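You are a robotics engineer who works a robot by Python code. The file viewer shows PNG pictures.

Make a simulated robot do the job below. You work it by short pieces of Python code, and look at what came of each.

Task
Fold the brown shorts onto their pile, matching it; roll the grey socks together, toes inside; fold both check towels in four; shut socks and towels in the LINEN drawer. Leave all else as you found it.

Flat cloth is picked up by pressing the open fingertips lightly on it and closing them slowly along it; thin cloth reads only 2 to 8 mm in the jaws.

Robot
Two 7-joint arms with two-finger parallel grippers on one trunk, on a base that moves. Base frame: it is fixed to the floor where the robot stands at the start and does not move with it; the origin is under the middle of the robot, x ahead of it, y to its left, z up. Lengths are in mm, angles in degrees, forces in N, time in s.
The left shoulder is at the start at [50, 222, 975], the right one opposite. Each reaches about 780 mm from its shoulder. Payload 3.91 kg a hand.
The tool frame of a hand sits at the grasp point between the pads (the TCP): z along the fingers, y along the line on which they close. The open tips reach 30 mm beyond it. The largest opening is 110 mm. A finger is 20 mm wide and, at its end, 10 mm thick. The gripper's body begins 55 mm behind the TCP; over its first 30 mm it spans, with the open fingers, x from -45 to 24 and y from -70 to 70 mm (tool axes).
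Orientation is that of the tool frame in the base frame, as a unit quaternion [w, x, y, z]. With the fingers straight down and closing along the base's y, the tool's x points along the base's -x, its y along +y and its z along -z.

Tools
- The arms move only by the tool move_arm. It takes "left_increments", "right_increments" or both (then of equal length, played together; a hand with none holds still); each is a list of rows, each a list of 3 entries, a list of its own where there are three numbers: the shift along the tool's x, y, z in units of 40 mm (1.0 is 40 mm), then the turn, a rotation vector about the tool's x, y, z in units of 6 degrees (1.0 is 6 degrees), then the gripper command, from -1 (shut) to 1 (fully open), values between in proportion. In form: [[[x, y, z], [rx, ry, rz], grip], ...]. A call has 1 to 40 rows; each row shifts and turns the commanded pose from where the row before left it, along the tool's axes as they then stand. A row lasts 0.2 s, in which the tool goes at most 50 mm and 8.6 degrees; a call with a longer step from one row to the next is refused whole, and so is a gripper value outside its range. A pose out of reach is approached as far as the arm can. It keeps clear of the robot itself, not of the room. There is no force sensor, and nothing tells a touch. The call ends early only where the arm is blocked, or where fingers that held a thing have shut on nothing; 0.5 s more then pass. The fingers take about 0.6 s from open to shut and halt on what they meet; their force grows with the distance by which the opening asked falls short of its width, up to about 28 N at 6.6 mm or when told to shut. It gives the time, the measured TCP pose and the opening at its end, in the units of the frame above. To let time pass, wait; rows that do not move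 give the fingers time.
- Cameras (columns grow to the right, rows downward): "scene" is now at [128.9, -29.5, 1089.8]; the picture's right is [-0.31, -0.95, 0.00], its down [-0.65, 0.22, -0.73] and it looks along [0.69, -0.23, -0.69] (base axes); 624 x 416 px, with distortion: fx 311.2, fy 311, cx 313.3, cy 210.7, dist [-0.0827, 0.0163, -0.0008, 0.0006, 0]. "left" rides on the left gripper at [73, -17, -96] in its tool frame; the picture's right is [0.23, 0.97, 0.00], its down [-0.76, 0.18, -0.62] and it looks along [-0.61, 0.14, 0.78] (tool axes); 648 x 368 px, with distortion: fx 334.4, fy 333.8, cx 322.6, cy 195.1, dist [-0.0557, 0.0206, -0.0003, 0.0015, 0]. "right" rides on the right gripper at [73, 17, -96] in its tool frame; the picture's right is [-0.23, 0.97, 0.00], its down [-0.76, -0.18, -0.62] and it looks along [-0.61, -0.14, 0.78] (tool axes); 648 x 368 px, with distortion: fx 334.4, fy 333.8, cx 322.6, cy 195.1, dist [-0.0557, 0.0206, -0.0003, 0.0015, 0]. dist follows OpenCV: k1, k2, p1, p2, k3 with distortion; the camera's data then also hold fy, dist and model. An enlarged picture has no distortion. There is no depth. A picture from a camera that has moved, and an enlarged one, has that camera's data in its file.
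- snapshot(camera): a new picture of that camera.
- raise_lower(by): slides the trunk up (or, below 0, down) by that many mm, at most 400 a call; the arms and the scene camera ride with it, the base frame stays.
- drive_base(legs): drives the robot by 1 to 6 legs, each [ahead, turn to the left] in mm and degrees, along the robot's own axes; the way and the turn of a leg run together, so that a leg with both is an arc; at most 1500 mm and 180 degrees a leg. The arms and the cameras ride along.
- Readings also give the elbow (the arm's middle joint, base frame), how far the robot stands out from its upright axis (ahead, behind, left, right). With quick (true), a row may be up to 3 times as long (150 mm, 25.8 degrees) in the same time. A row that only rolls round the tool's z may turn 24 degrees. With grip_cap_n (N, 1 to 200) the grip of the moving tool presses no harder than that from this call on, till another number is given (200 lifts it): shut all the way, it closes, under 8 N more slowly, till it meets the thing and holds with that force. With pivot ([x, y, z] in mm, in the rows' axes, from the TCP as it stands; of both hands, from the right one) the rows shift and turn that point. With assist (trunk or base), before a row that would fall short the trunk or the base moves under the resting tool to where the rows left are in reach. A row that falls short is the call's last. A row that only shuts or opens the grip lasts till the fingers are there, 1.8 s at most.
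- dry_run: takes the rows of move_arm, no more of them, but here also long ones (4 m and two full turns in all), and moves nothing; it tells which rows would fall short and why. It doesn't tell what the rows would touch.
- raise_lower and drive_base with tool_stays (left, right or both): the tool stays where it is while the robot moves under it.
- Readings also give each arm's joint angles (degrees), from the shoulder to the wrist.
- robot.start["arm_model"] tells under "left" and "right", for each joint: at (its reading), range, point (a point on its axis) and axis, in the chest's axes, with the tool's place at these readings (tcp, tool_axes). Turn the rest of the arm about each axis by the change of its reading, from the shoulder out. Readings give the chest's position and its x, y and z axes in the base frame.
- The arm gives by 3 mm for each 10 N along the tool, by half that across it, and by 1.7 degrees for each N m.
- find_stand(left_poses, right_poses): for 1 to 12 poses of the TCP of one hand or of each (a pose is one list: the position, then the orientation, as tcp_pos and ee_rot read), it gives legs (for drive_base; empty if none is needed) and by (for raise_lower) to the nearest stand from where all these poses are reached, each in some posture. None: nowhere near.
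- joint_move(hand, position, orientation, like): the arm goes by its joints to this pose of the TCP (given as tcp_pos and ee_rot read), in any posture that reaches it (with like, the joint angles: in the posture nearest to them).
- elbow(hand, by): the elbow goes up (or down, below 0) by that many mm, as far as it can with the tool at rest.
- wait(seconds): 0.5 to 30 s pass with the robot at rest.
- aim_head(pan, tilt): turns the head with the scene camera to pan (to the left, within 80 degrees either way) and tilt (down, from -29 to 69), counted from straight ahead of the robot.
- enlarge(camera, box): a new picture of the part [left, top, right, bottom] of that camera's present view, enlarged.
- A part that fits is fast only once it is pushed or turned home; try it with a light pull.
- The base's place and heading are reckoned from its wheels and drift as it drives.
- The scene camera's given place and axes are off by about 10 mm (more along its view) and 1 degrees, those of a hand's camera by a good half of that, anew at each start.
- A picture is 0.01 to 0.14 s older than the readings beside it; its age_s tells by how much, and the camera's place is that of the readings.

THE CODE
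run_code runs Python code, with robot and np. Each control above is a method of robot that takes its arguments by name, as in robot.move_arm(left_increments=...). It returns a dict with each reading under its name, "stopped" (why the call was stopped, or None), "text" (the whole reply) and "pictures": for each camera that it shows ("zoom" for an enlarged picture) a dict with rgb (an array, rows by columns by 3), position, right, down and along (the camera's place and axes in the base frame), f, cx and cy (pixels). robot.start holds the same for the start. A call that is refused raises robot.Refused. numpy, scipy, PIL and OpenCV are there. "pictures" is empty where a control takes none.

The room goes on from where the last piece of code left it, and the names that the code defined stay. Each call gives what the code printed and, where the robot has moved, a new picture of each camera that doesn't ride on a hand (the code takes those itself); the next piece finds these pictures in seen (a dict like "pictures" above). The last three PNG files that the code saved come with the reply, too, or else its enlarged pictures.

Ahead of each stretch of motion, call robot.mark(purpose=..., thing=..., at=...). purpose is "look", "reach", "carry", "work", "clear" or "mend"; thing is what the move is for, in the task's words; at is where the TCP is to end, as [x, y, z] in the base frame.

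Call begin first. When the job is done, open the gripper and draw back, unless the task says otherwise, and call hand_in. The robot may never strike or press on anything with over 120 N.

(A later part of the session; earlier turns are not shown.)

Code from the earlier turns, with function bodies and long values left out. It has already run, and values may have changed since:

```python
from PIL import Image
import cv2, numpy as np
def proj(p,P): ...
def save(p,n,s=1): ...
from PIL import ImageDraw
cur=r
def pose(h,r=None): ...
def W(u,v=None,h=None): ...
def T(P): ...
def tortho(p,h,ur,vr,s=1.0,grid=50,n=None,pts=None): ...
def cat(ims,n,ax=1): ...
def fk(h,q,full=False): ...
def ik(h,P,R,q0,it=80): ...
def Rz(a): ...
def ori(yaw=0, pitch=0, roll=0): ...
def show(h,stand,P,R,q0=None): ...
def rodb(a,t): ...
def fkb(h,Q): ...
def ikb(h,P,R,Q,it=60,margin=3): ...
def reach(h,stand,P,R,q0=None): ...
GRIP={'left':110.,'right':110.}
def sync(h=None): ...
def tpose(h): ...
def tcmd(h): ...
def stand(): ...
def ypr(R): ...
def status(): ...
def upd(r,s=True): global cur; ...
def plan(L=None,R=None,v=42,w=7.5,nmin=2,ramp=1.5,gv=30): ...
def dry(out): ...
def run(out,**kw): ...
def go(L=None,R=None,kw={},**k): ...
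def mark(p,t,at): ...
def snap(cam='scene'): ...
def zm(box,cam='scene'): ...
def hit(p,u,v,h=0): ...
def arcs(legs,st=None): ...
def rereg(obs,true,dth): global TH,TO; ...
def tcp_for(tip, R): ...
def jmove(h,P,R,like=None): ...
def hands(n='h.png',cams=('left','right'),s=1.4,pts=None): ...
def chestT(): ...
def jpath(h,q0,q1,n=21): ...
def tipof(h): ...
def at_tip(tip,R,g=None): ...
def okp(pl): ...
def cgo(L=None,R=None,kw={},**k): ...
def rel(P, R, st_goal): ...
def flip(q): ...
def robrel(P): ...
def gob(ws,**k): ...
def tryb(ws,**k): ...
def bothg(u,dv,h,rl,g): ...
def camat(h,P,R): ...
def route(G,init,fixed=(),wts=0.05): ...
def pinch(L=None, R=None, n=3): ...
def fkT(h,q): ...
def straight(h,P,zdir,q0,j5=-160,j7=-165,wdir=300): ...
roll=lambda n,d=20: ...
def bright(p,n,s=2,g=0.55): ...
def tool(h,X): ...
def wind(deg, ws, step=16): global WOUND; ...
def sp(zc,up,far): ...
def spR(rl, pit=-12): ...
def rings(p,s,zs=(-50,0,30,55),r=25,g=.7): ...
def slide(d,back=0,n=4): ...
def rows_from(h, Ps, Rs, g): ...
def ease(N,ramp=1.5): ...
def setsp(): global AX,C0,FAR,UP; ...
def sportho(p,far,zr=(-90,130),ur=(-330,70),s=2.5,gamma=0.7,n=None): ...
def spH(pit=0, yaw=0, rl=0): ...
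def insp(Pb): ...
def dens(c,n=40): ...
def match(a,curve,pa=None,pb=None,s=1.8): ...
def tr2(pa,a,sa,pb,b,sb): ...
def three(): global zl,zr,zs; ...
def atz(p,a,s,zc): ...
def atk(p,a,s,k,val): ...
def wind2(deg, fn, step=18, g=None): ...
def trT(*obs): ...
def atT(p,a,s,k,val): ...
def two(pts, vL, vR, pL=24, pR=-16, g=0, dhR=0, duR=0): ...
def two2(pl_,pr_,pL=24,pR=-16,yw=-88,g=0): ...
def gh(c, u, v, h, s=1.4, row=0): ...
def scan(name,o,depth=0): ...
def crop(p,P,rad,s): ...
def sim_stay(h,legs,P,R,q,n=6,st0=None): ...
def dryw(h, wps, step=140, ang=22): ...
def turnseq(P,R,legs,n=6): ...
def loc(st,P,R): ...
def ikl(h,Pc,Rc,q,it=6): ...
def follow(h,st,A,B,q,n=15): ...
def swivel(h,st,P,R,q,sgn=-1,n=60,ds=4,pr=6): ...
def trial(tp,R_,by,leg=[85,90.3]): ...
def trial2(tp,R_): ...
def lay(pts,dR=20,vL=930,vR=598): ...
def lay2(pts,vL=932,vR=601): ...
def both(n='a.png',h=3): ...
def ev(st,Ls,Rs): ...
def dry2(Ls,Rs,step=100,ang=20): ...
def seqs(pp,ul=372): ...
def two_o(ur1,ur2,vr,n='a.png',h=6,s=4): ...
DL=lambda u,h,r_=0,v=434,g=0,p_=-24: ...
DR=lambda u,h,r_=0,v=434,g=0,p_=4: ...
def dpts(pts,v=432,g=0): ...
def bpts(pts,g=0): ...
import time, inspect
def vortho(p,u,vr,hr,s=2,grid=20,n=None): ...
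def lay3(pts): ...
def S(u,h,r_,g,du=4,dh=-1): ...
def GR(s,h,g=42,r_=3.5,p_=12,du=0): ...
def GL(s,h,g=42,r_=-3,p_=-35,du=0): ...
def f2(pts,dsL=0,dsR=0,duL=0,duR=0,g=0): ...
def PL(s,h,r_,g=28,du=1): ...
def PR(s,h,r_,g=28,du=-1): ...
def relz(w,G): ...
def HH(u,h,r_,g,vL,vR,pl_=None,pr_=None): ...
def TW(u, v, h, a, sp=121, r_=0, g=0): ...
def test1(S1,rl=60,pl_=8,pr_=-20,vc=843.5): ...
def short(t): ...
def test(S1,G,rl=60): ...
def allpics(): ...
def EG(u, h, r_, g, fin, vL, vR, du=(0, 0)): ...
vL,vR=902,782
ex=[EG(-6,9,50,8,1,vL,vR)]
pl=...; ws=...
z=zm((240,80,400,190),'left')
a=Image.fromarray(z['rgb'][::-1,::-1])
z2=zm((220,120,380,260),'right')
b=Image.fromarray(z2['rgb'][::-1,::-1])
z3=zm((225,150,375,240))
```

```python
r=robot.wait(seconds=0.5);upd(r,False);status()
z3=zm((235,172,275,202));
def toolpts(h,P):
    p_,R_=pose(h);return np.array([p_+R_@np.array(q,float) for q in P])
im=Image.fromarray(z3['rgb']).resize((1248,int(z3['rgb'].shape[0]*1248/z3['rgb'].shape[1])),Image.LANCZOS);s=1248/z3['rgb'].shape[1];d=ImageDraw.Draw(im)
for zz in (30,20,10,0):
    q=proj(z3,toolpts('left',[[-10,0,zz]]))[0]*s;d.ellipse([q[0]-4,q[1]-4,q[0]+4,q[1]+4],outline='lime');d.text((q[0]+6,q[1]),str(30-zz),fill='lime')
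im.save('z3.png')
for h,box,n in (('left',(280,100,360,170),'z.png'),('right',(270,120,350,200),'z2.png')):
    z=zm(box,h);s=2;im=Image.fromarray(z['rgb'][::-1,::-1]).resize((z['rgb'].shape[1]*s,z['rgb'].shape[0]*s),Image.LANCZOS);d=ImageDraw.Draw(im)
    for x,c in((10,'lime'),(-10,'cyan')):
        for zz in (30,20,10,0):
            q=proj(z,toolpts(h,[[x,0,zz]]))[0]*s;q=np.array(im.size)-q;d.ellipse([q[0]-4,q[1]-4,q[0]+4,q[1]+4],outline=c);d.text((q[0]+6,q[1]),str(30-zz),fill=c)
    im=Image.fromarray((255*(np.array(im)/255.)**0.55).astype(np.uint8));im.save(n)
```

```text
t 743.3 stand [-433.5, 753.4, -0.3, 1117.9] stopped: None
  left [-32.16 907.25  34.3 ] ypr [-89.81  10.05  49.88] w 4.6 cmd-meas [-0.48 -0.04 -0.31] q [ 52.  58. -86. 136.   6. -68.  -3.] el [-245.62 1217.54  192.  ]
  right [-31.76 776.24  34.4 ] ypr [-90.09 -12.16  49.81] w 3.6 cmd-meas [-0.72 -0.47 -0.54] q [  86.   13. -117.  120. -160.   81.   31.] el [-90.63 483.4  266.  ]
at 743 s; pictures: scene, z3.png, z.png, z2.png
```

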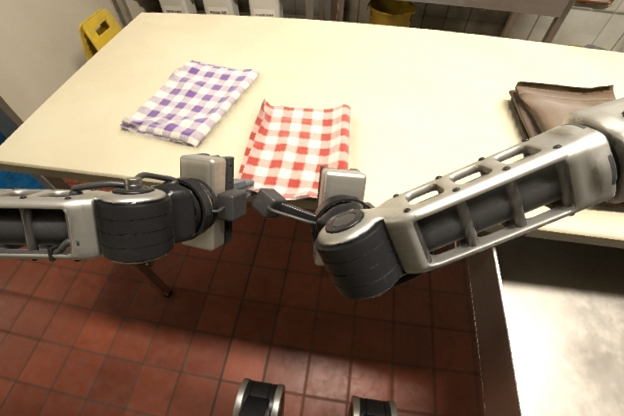

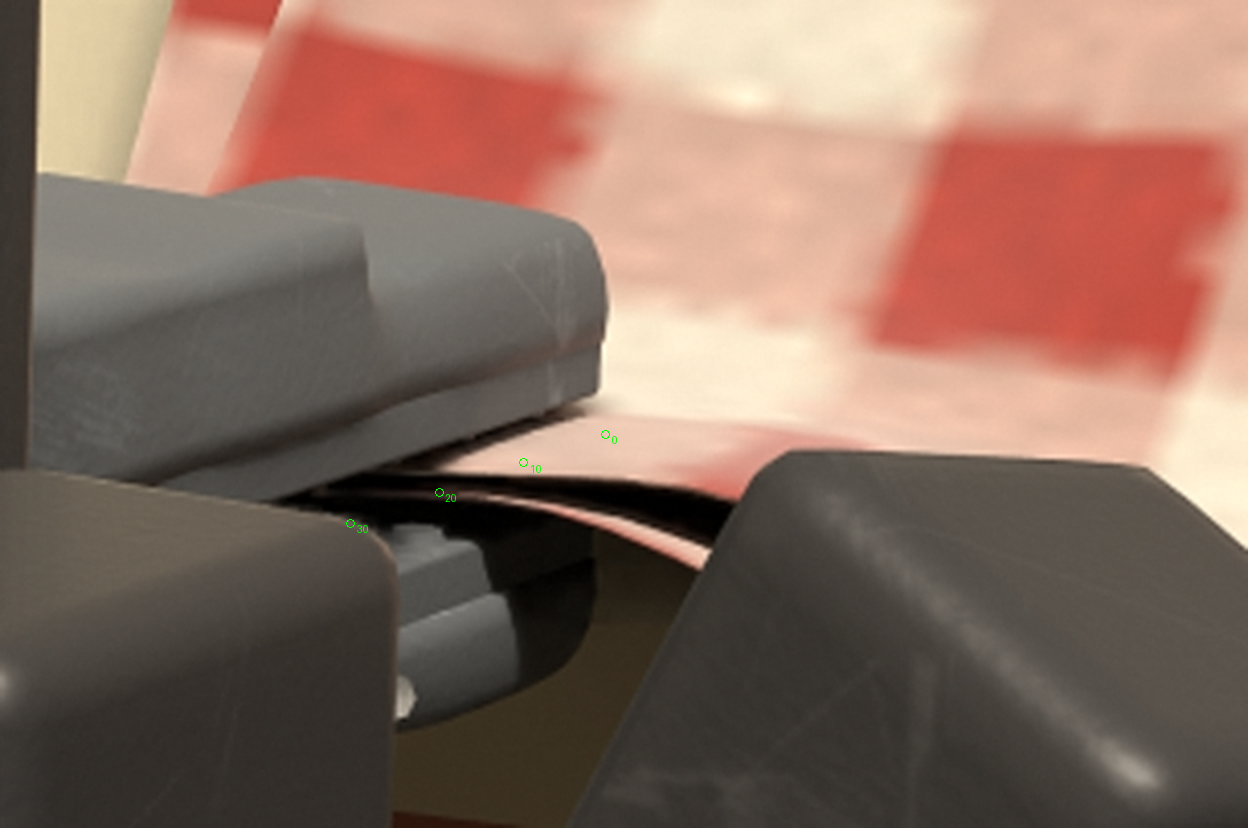

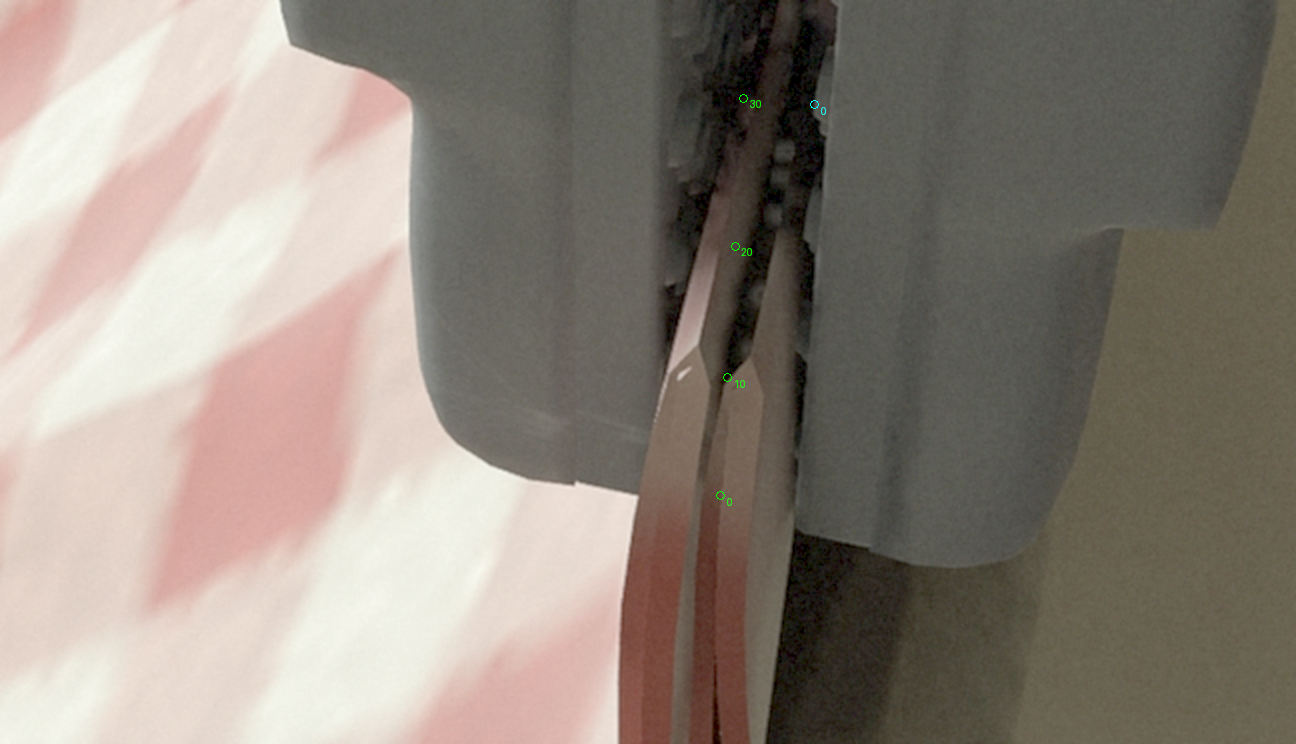

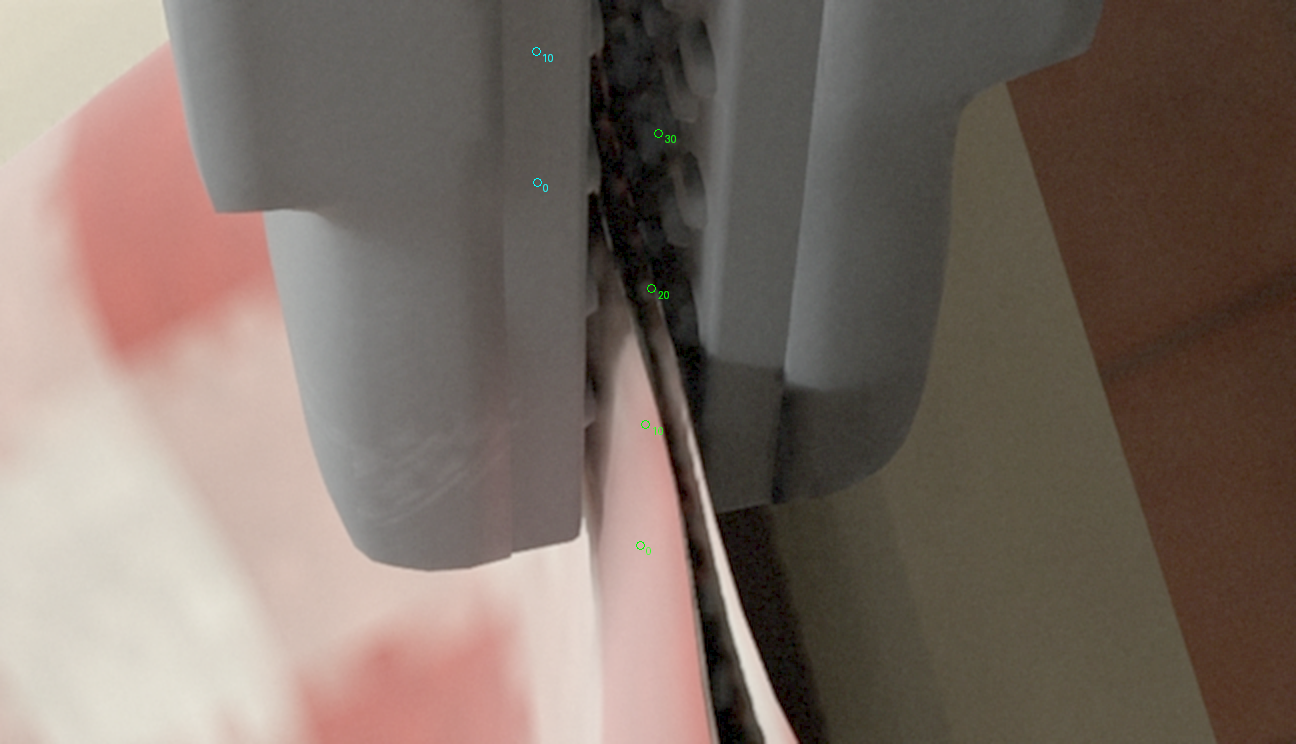

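```python
ws=[HH(5,70,46,0,vL,vR),HH(40,150,36,0,vL,vR),HH(62,225,24,0,vL,vR),HH(52,280,16,0,vL,vR),HH(35,315,12,0,vL,vR)]
pl=plan(L=[a for a,b in ws],R=[b for a,b in ws],v=26)
if okp(pl):
    mark('carry','red check towel',(30,842,345))
    run(pl);status()
    time.sleep(1)
    p=snap('scene');save(p,'a.png',2)
    ps=hands('h.png',s=1.5)
```

```text
t 746.9 stand [-433.5, 753.4, -0.3, 1119.1] stopped: None
  left [ 29.78 906.96 343.7 ] ypr [-90.29   9.8   11.78] w 4.3 cmd-meas [-0.93  0.25  0.2 ] q [ 107.   37.  -69.   90.  100. -106.  -34.] el [-149.56 1141.41  377.  ]
  right [ 29.51 776.84 343.8 ] ypr [-90.1  -11.82  11.96] w 3.6 cmd-meas [-0.61 -1.08 -0.1 ] q [115.  12. -80.  77. -76.  94. -22.] el [-117.19  489.78  426.  ]
at 749 s; pictures: scene, a.png, h.png
```

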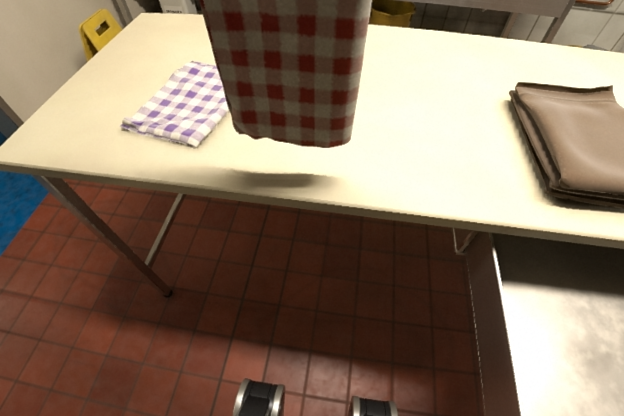

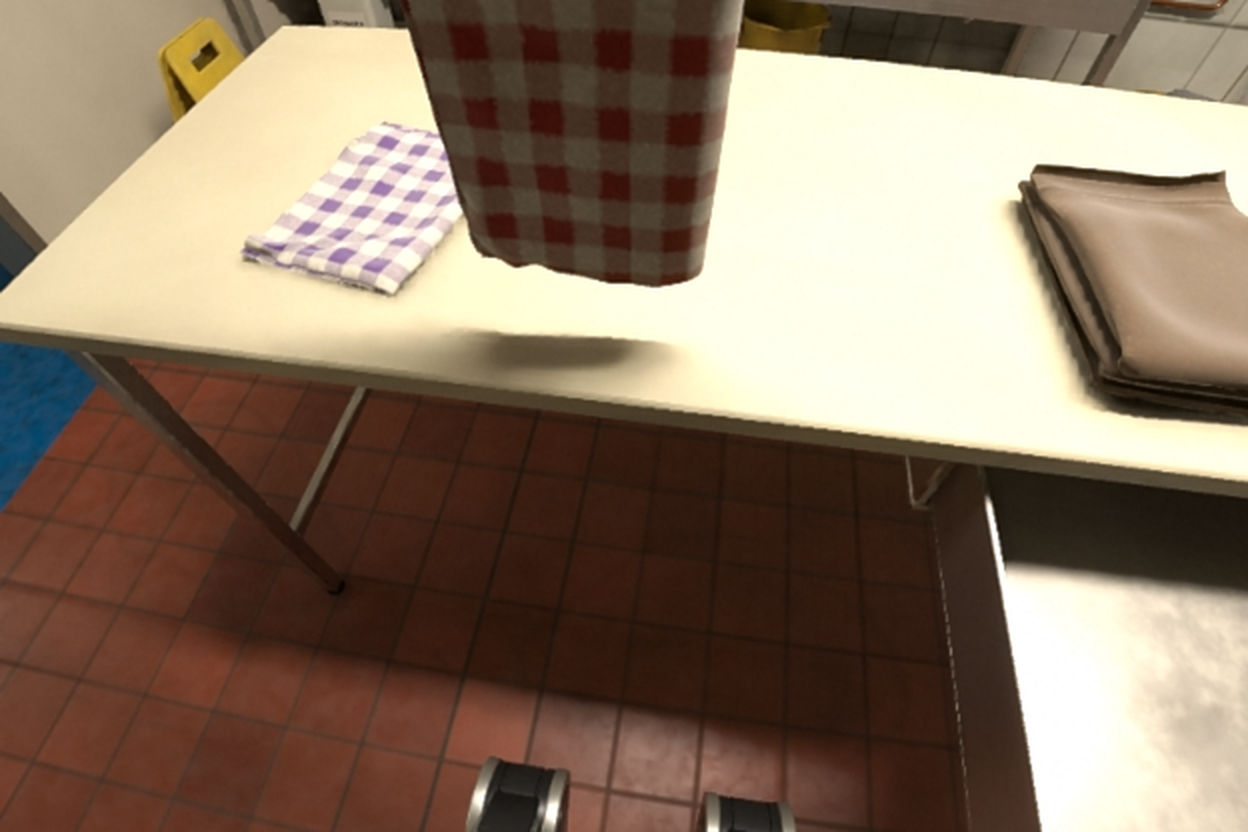

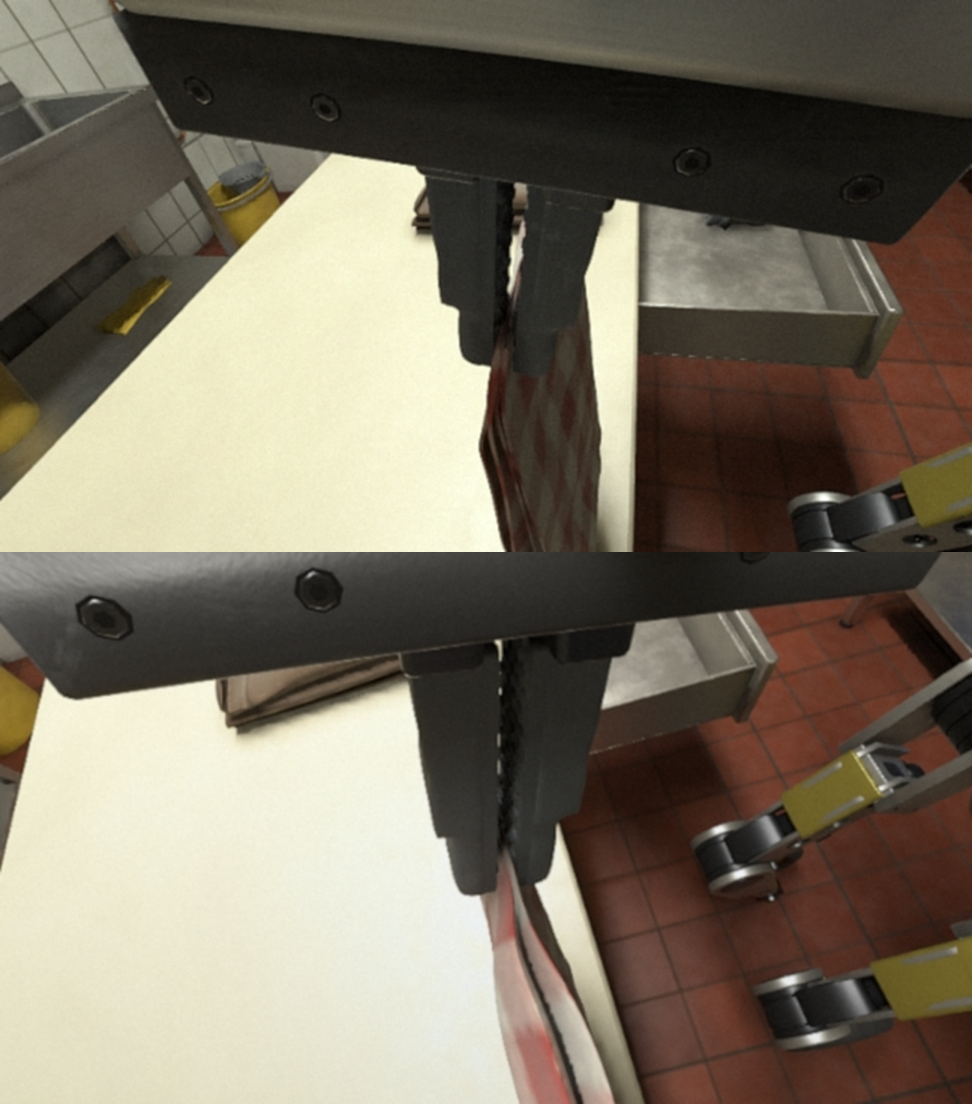

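```python
G=np.array([-212,745,-70])
legs=route(G,[[165,6],[66,-76]])
mark('carry','red check towel',(30,335,345))
r=robot.drive_base(legs=legs);upd(r,True);GRIP['left']=GRIP['right']=0;status()
time.sleep(1)
p=snap('scene');save(p,'a.png',2)
ps=hands('h.png',s=1.5)
a=tortho(p,0,(-400,200),(0,700),1.2,50);b=tortho(p,-65,(-400,200),(0,700),1.2,50)
im=Image.new('RGB',(a.width*2,a.height));im.paste(a,(0,0));im.paste(b,(a.width,0));im.save('o.png')
```

```text
[[182.8, 9.7], [49.6, -79.4]] [array([-251.,  768.,    9.]), array([-212.,  745.,  -70.])]
t 753.6 stand [-208.1, 748.9, -68.0, 1119.1] stopped: None
  left [106.43 373.59 343.6 ] ypr [-158.32    9.87   11.75] w 4.3 cmd-meas [0. 0. 0.] q [ 107.   37.  -69.   90.  100. -106.  -34.] el [257.28 627.55 377.  ]
  right [-14.17 325.68 344.  ] ypr [-158.23  -11.79   11.98] w 3.6 cmd-meas [0. 0. 0.] q [115.  12. -80.  77. -76.  94. -22.] el [-335.67  354.79  426.  ]
at 755 s; pictures: scene, a.png, h.png, o.png
```

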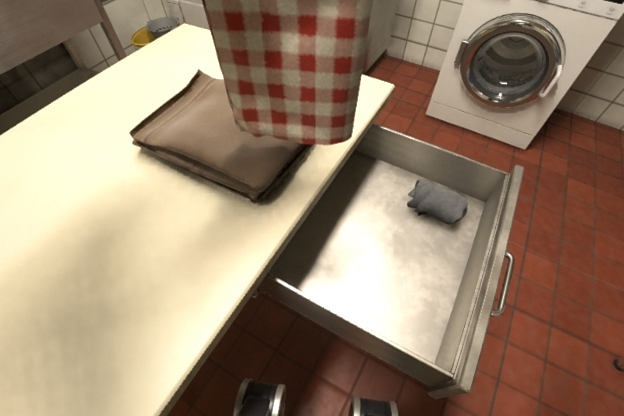

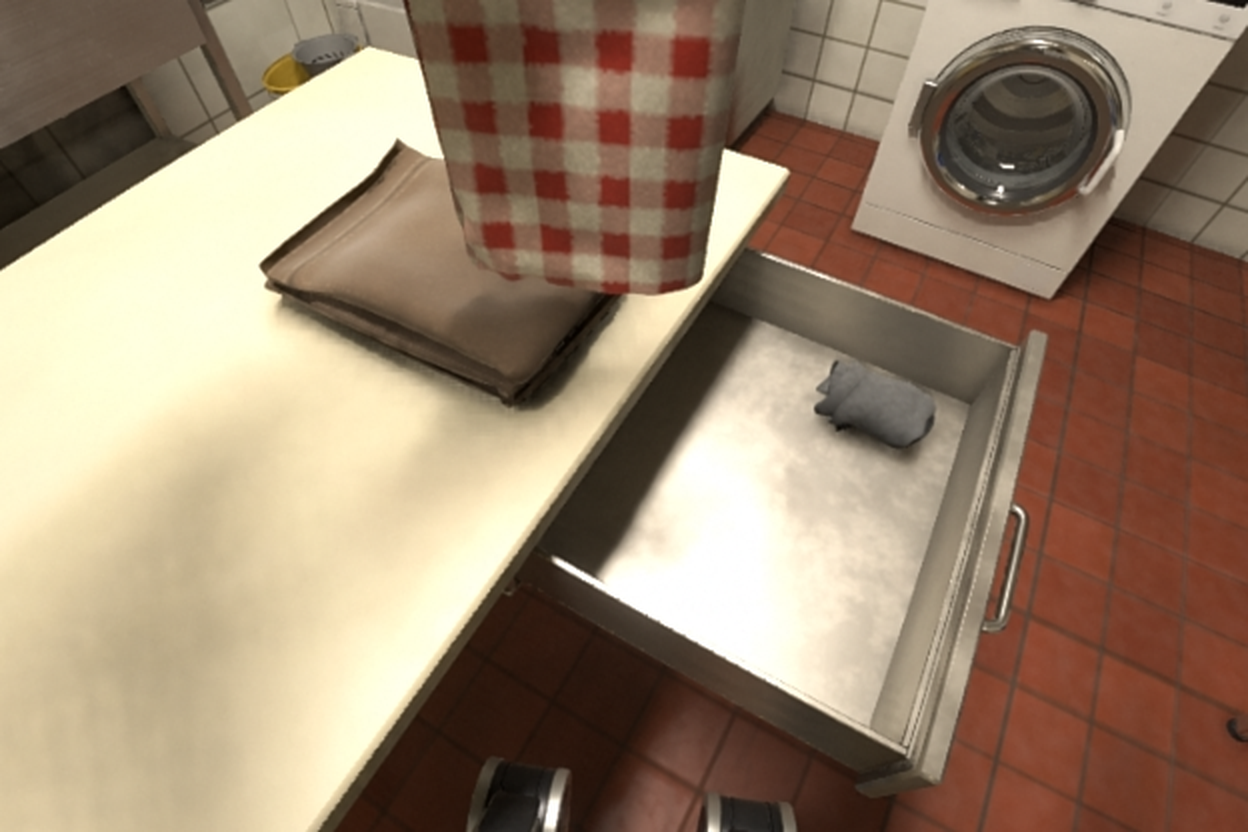

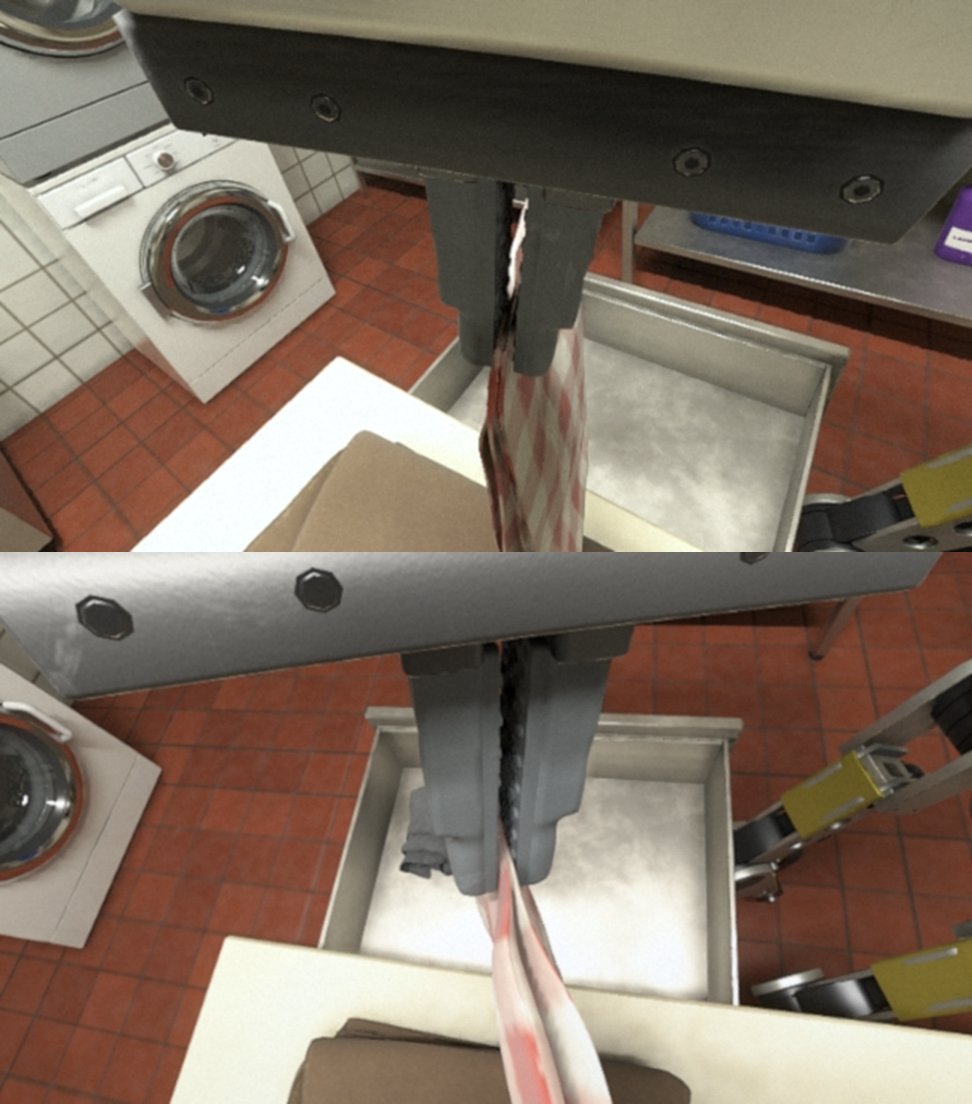

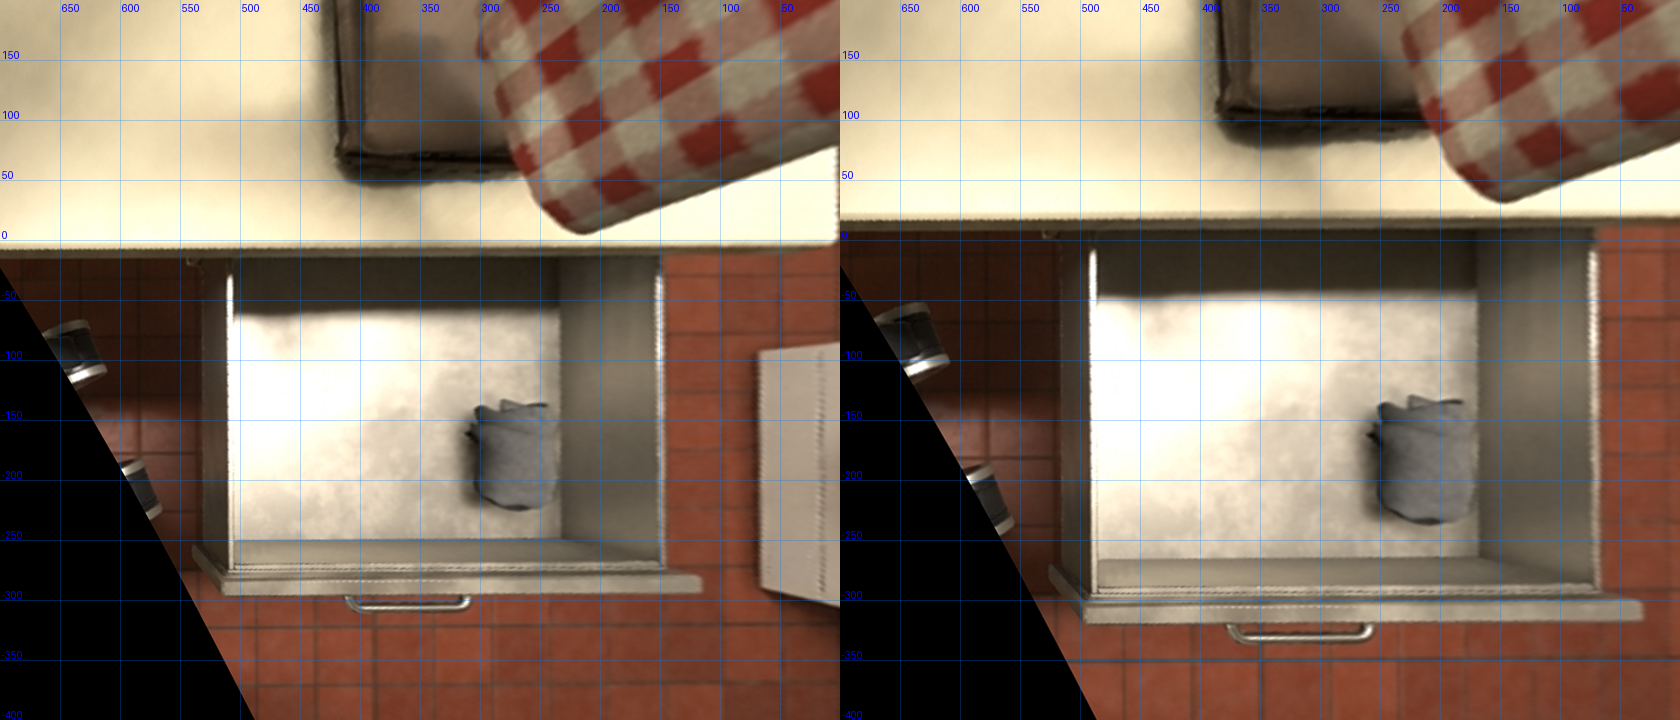

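```python
VC=340
cL,cR=tipof('left'),tipof('right');c0=(cL+cR)/2;a0=np.degrees(np.arctan2(*(cL-cR)[[1,0]]))-90;print(c0,a0,np.linalg.norm(cL-cR))
ws=[TW(-20,343,305,a0*0.72,120,12),TW(-62,VC,255,a0*0.4,120,12),TW(-58,VC,160,a0*0.1,120,12),TW(-30,VC,84,0,120,12)]
LAY=[(-52,66,12),(-80,42,10),(-119,0,6),(-166,-50,0),(-208,-95,-6),(-243,-125,-12)]
ex=[TW(u,VC,h,0,120,r_) for u,h,r_ in LAY]+[TW(-243,VC,-60,0,120,-8,30)]
print(short(dry(plan(L=[a for a,b in ws+ex],R=[b for a,b in ws+ex],v=40))['text']))
pl=plan(L=[a for a,b in ws],R=[b for a,b in ws],v=[24,24,24,18],w=5,ramp=2.5)
print(len(pl['left'][0]))
if okp(pl):
    mark('carry','red check towel',(-243,VC,-95))
    run(pl);status()
    time.sleep(1)
    p=snap('scene');save(p,'a.png',2)
    ps=hands('h.png',s=1.5)
```

```text
[ 48.83 344.2  314.97] -68.30544360575404 118.49102291140093
every row is in reach
20
t 760.1 stand [-208.1, 748.9, -68.1, 1118.9] stopped: None
  left [-35.58 405.96 113.3 ] ypr [-90.18   9.97  11.96] w 4.3 cmd-meas [-0.56 -0.75 -0.4 ] q [ 99.  18. -99. 113.  82. -89.  72.] el [189.84 545.25 342.  ]
  right [-36.46 273.59 112.8 ] ypr [-90.06 -12.07  12.03] w 3.6 cmd-meas [ 0.36  0.17 -0.1 ] q [  85.   17.  -82.   71.  -82.   86. -106.] el [-348.4   324.03  275.  ]
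at 761 s; pictures: scene, a.png, h.png
```

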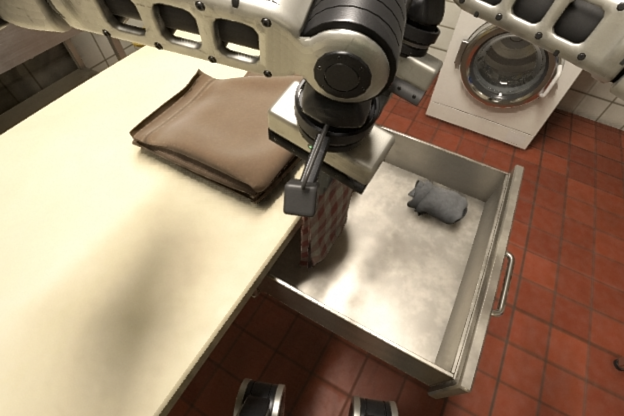

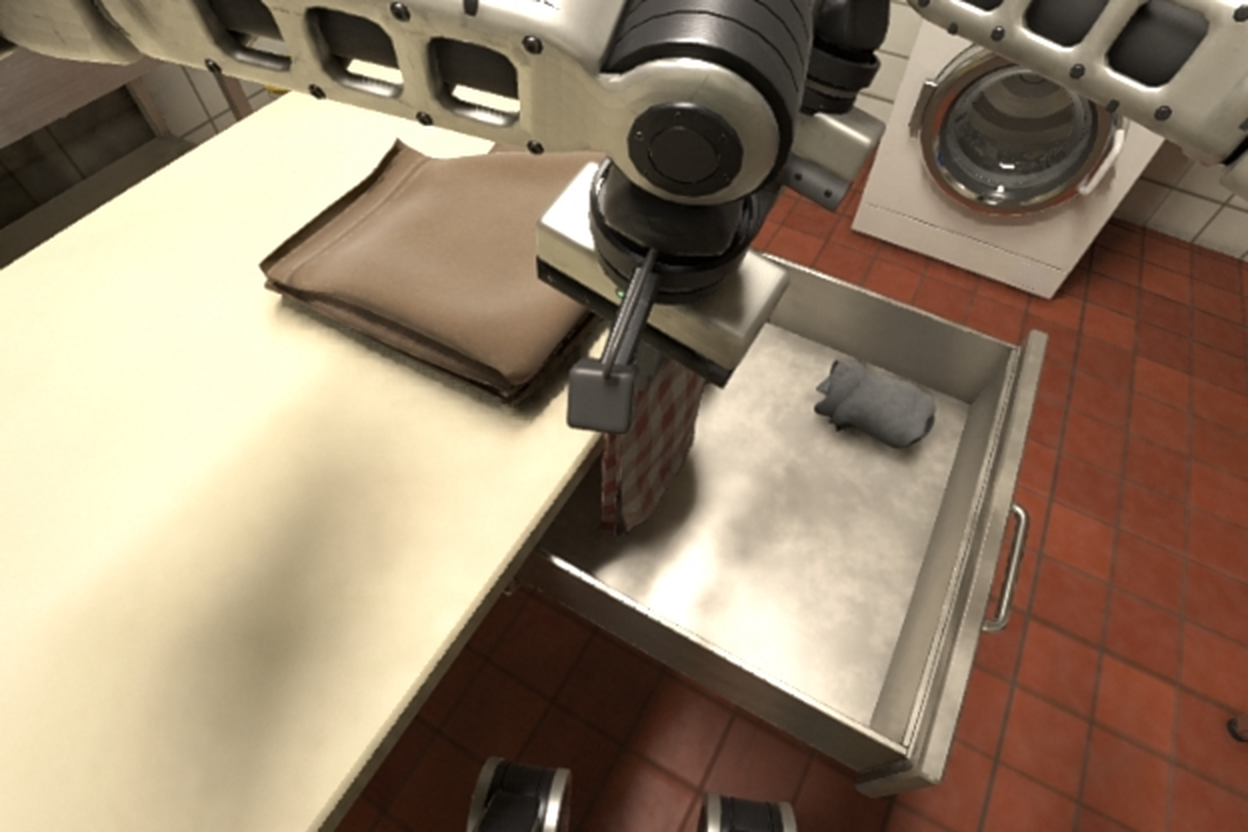

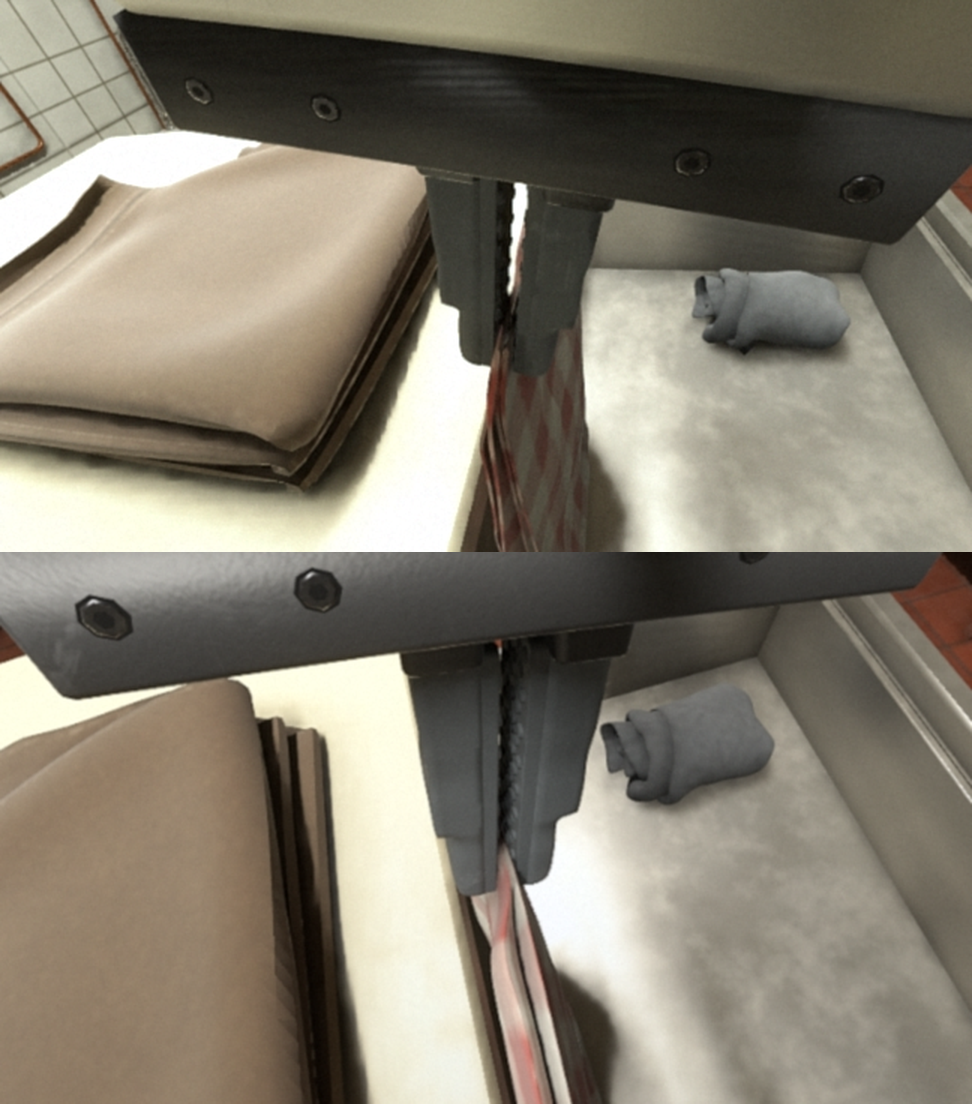

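```python
z=zm((280,215,370,280));save(z,'z.png',1.8)
def uortho(p,v,ur,hr,s=2,grid=20,n=None):
    us=np.arange(ur[1],ur[0],-1/s);hs=np.arange(hr[1],hr[0],-1/s)
    H_,U_=np.meshgrid(hs,us,indexing='ij')
    P=W(np.stack([U_.ravel(),np.full(H_.size,v),H_.ravel()],1));uv=proj(p,P).astype(np.float32)
    im=Image.fromarray(cv2.remap(p['rgb'],uv[:,0].reshape(H_.shape),uv[:,1].reshape(H_.shape),cv2.INTER_CUBIC));d=ImageDraw.Draw(im,'RGBA')
    for x in range(int(np.ceil(hr[0]/grid))*grid,int(hr[1]),grid):
        y=(hr[1]-x)*s;d.line([(0,y),(im.width,y)],fill=(0,120,255,70));d.text((2,y-11),str(x),fill=(0,255,255,255))
    for y in range(int(np.ceil(ur[0]/grid))*grid,int(ur[1]),grid):
        x=(ur[1]-y)*s;d.line([(x,0),(x,im.height)],fill=(0,120,255,70));d.text((x+2,2),str(y),fill=(0,255,255,255))
    if n: im.save(n)
    return im
uortho(z,422,(-100,30),(-200,-20),4,10,n='o.png')
```

```text
at 761 s; pictures: z.png, o.png
```

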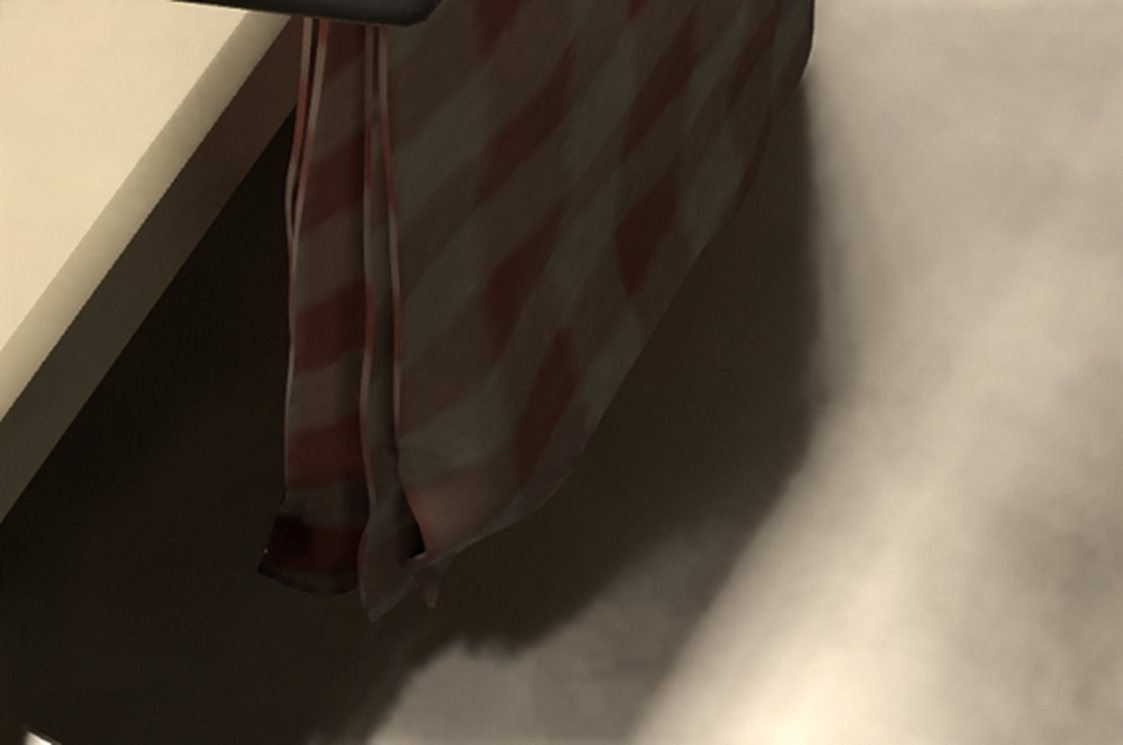

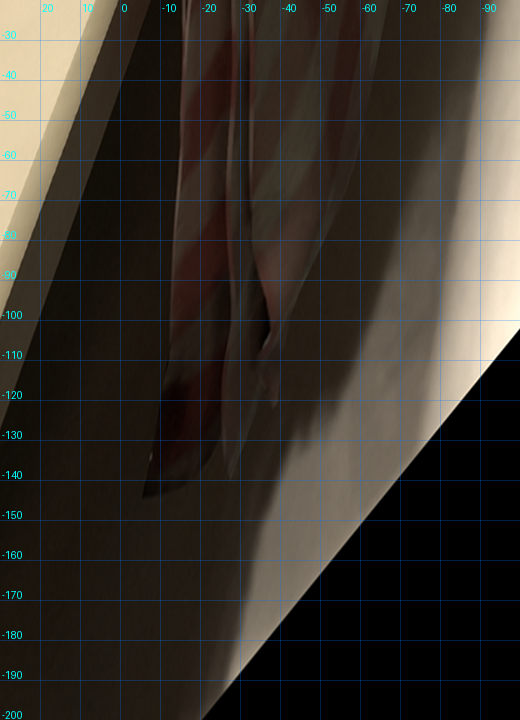

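```python
LAY=[(-47,68,12),(-74,45,10),(-113,2,6),(-158,-48,0)]
ws=[TW(u,VC,h,0,120,r_) for u,h,r_ in LAY]
pl=plan(L=[a for a,b in ws],R=[b for a,b in ws],v=24,ramp=1.2)
if okp(pl):
    run(pl);status()
    p=snap('scene');save(p,'a.png',2)
    ps=hands('h.png',s=1.5)
    a=tortho(ps['left'],-153,(-300,60),(160,480),2,20);b=tortho(p,-153,(-300,60),(160,480),2,20)
    im=Image.new('RGB',(a.width*2,a.height));im.paste(a,(0,0));im.paste(b,(a.width,0));im.save('o.png')
```

```text
t 763.0 stand [-208.1, 748.9, -68.0, 1119.8] stopped: None
  left [-157.42  406.5   -18.4 ] ypr [-90.1   10.34   0.04] w 4.3 cmd-meas [-0.58 -1.29 -0.06] q [  81.    1. -107.  100.   67.  -73.   83.] el [111.45 506.7  248.  ]
  right [-158.95  273.21  -18.7 ] ypr [-90.29 -11.9    0.04] w 3.6 cmd-meas [0.95 0.56 0.04] q [  75.   31.  -92.   81.  -90.   82. -108.] el [-424.6   329.57  230.  ]
at 763 s; pictures: scene, a.png, h.png, o.png
```

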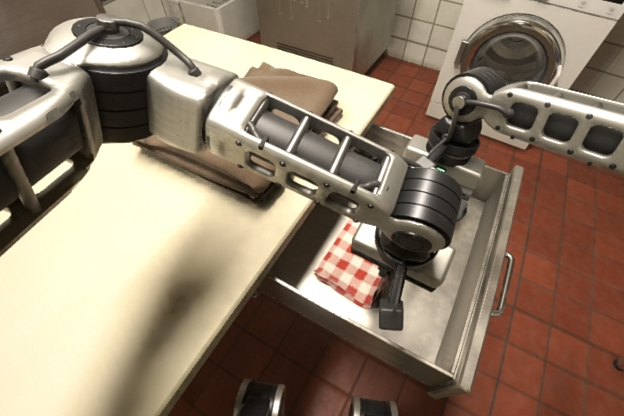

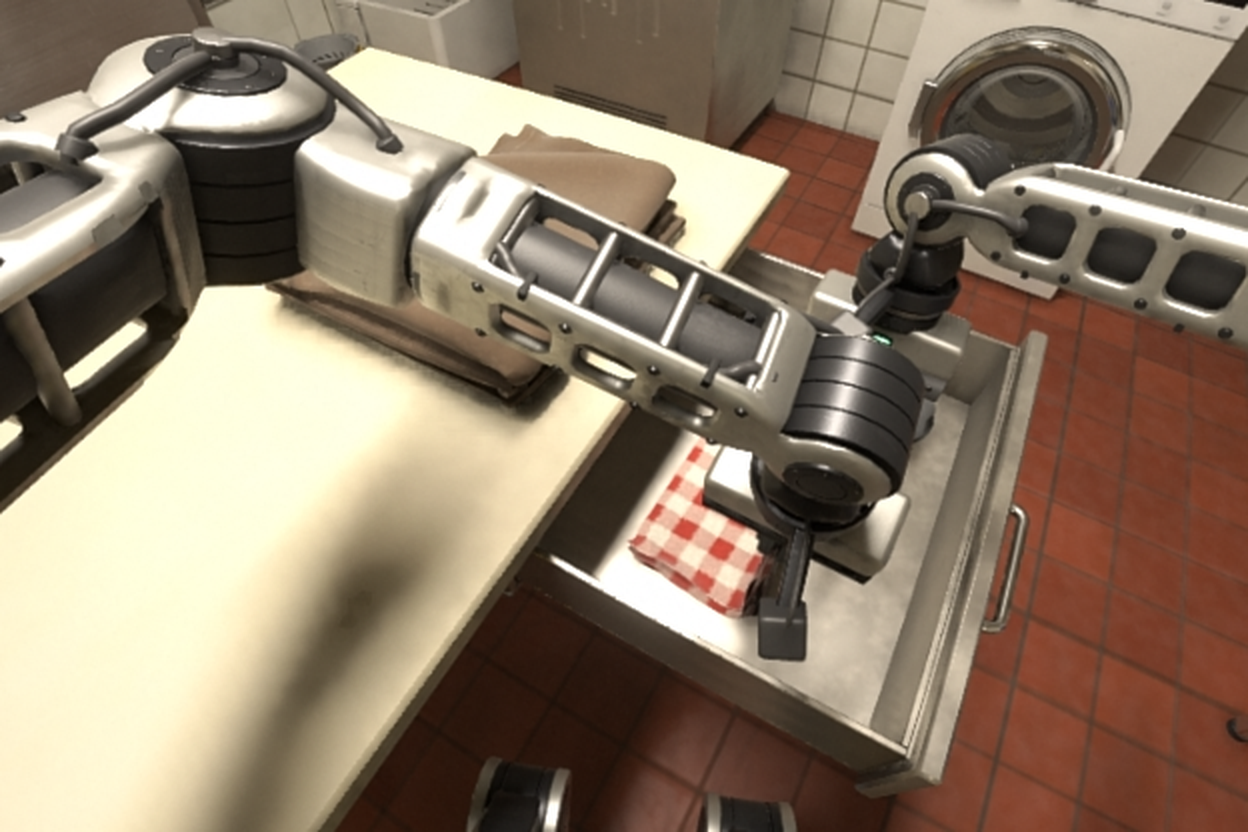

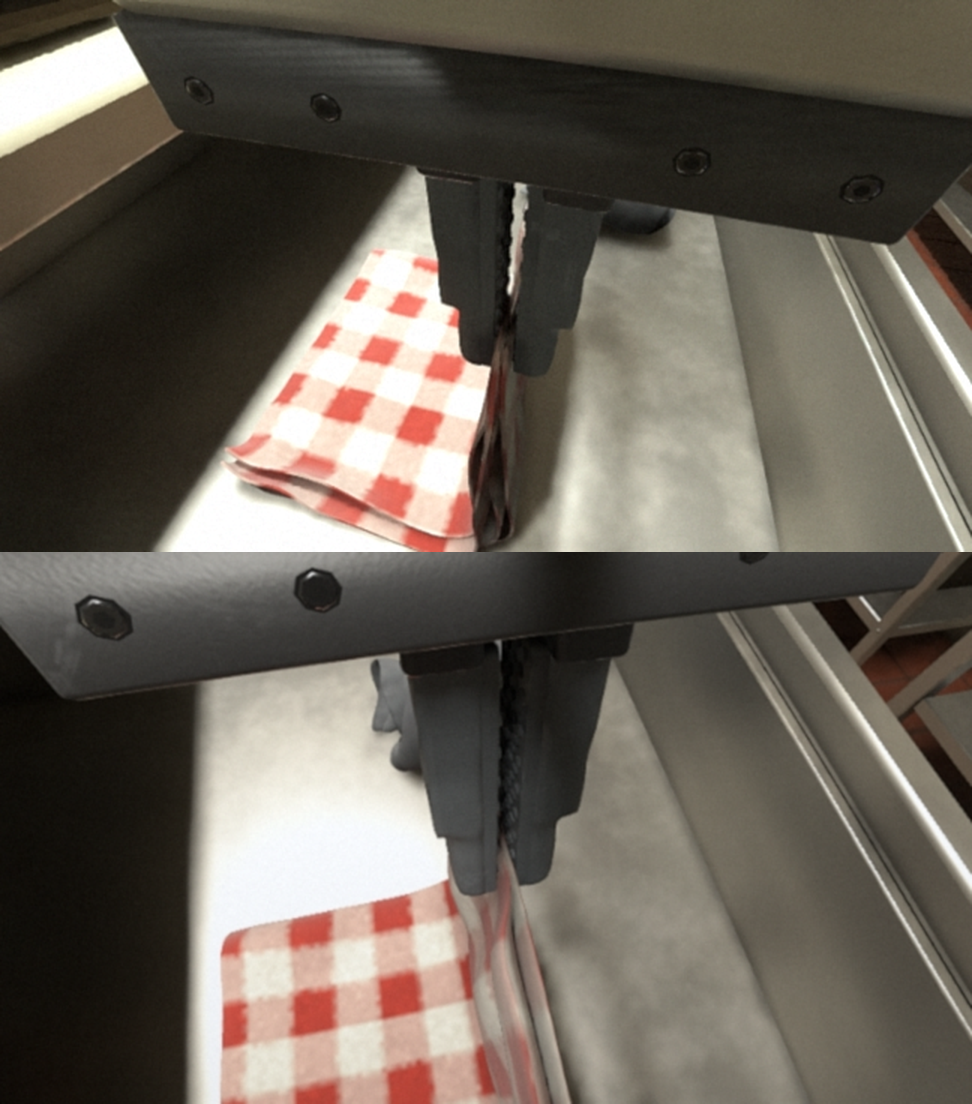

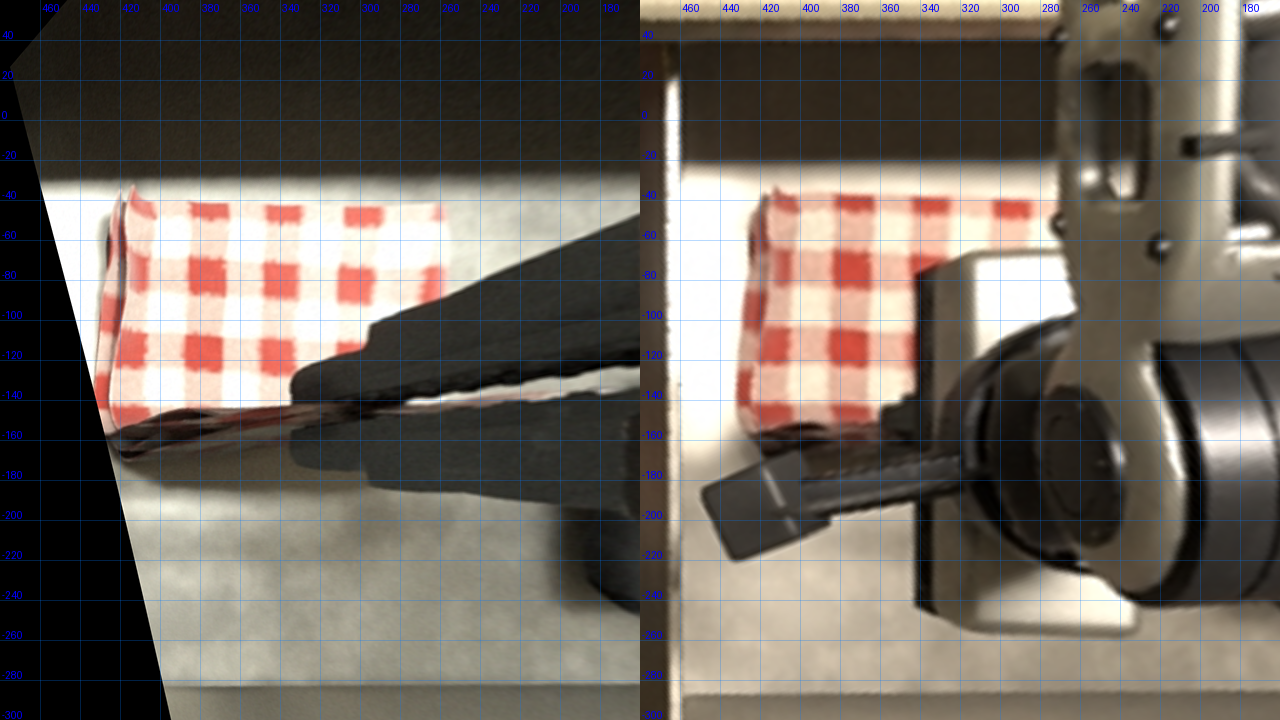

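```python
LAY=[(-197,-90,-3),(-230,-126,-7)]
ws=[TW(u,VC,h,0,120,r_) for u,h,r_ in LAY]
pl=plan(L=[a for a,b in ws],R=[b for a,b in ws],v=20,ramp=1.2)
if okp(pl):
    run(pl);status()
    p=snap('scene');save(p,'a.png',2)
    ps=hands('h.png',s=1.5)
    a=tortho(ps['left'],-153,(-300,60),(160,480),2,20);b=tortho(p,-153,(-300,60),(160,480),2,20)
    im=Image.new('RGB',(a.width*2,a.height));im.paste(a,(0,0));im.paste(b,(a.width,0));im.save('o.png')
```

```text
t 765.2 stand [-208.1, 748.9, -68.1, 1119.1] stopped: None
  left [-226.23  406.57  -96.9 ] ypr [-90.09  10.02  -7.02] w 4.3 cmd-meas [-0.17 -1.36  0.22] q [  69.   -9. -112.   85.   60.  -63.   83.] el [ 57.96 510.25 189.  ]
  right [-227.3   273.56  -96.8 ] ypr [-90.17 -11.7   -6.88] w 3.6 cmd-meas [ 0.88  0.2  -0.07] q [  69.   34.  -98.   79.  -96.   78. -111.] el [-447.93  340.6   203.  ]
at 765 s; pictures: scene, a.png, h.png, o.png
```

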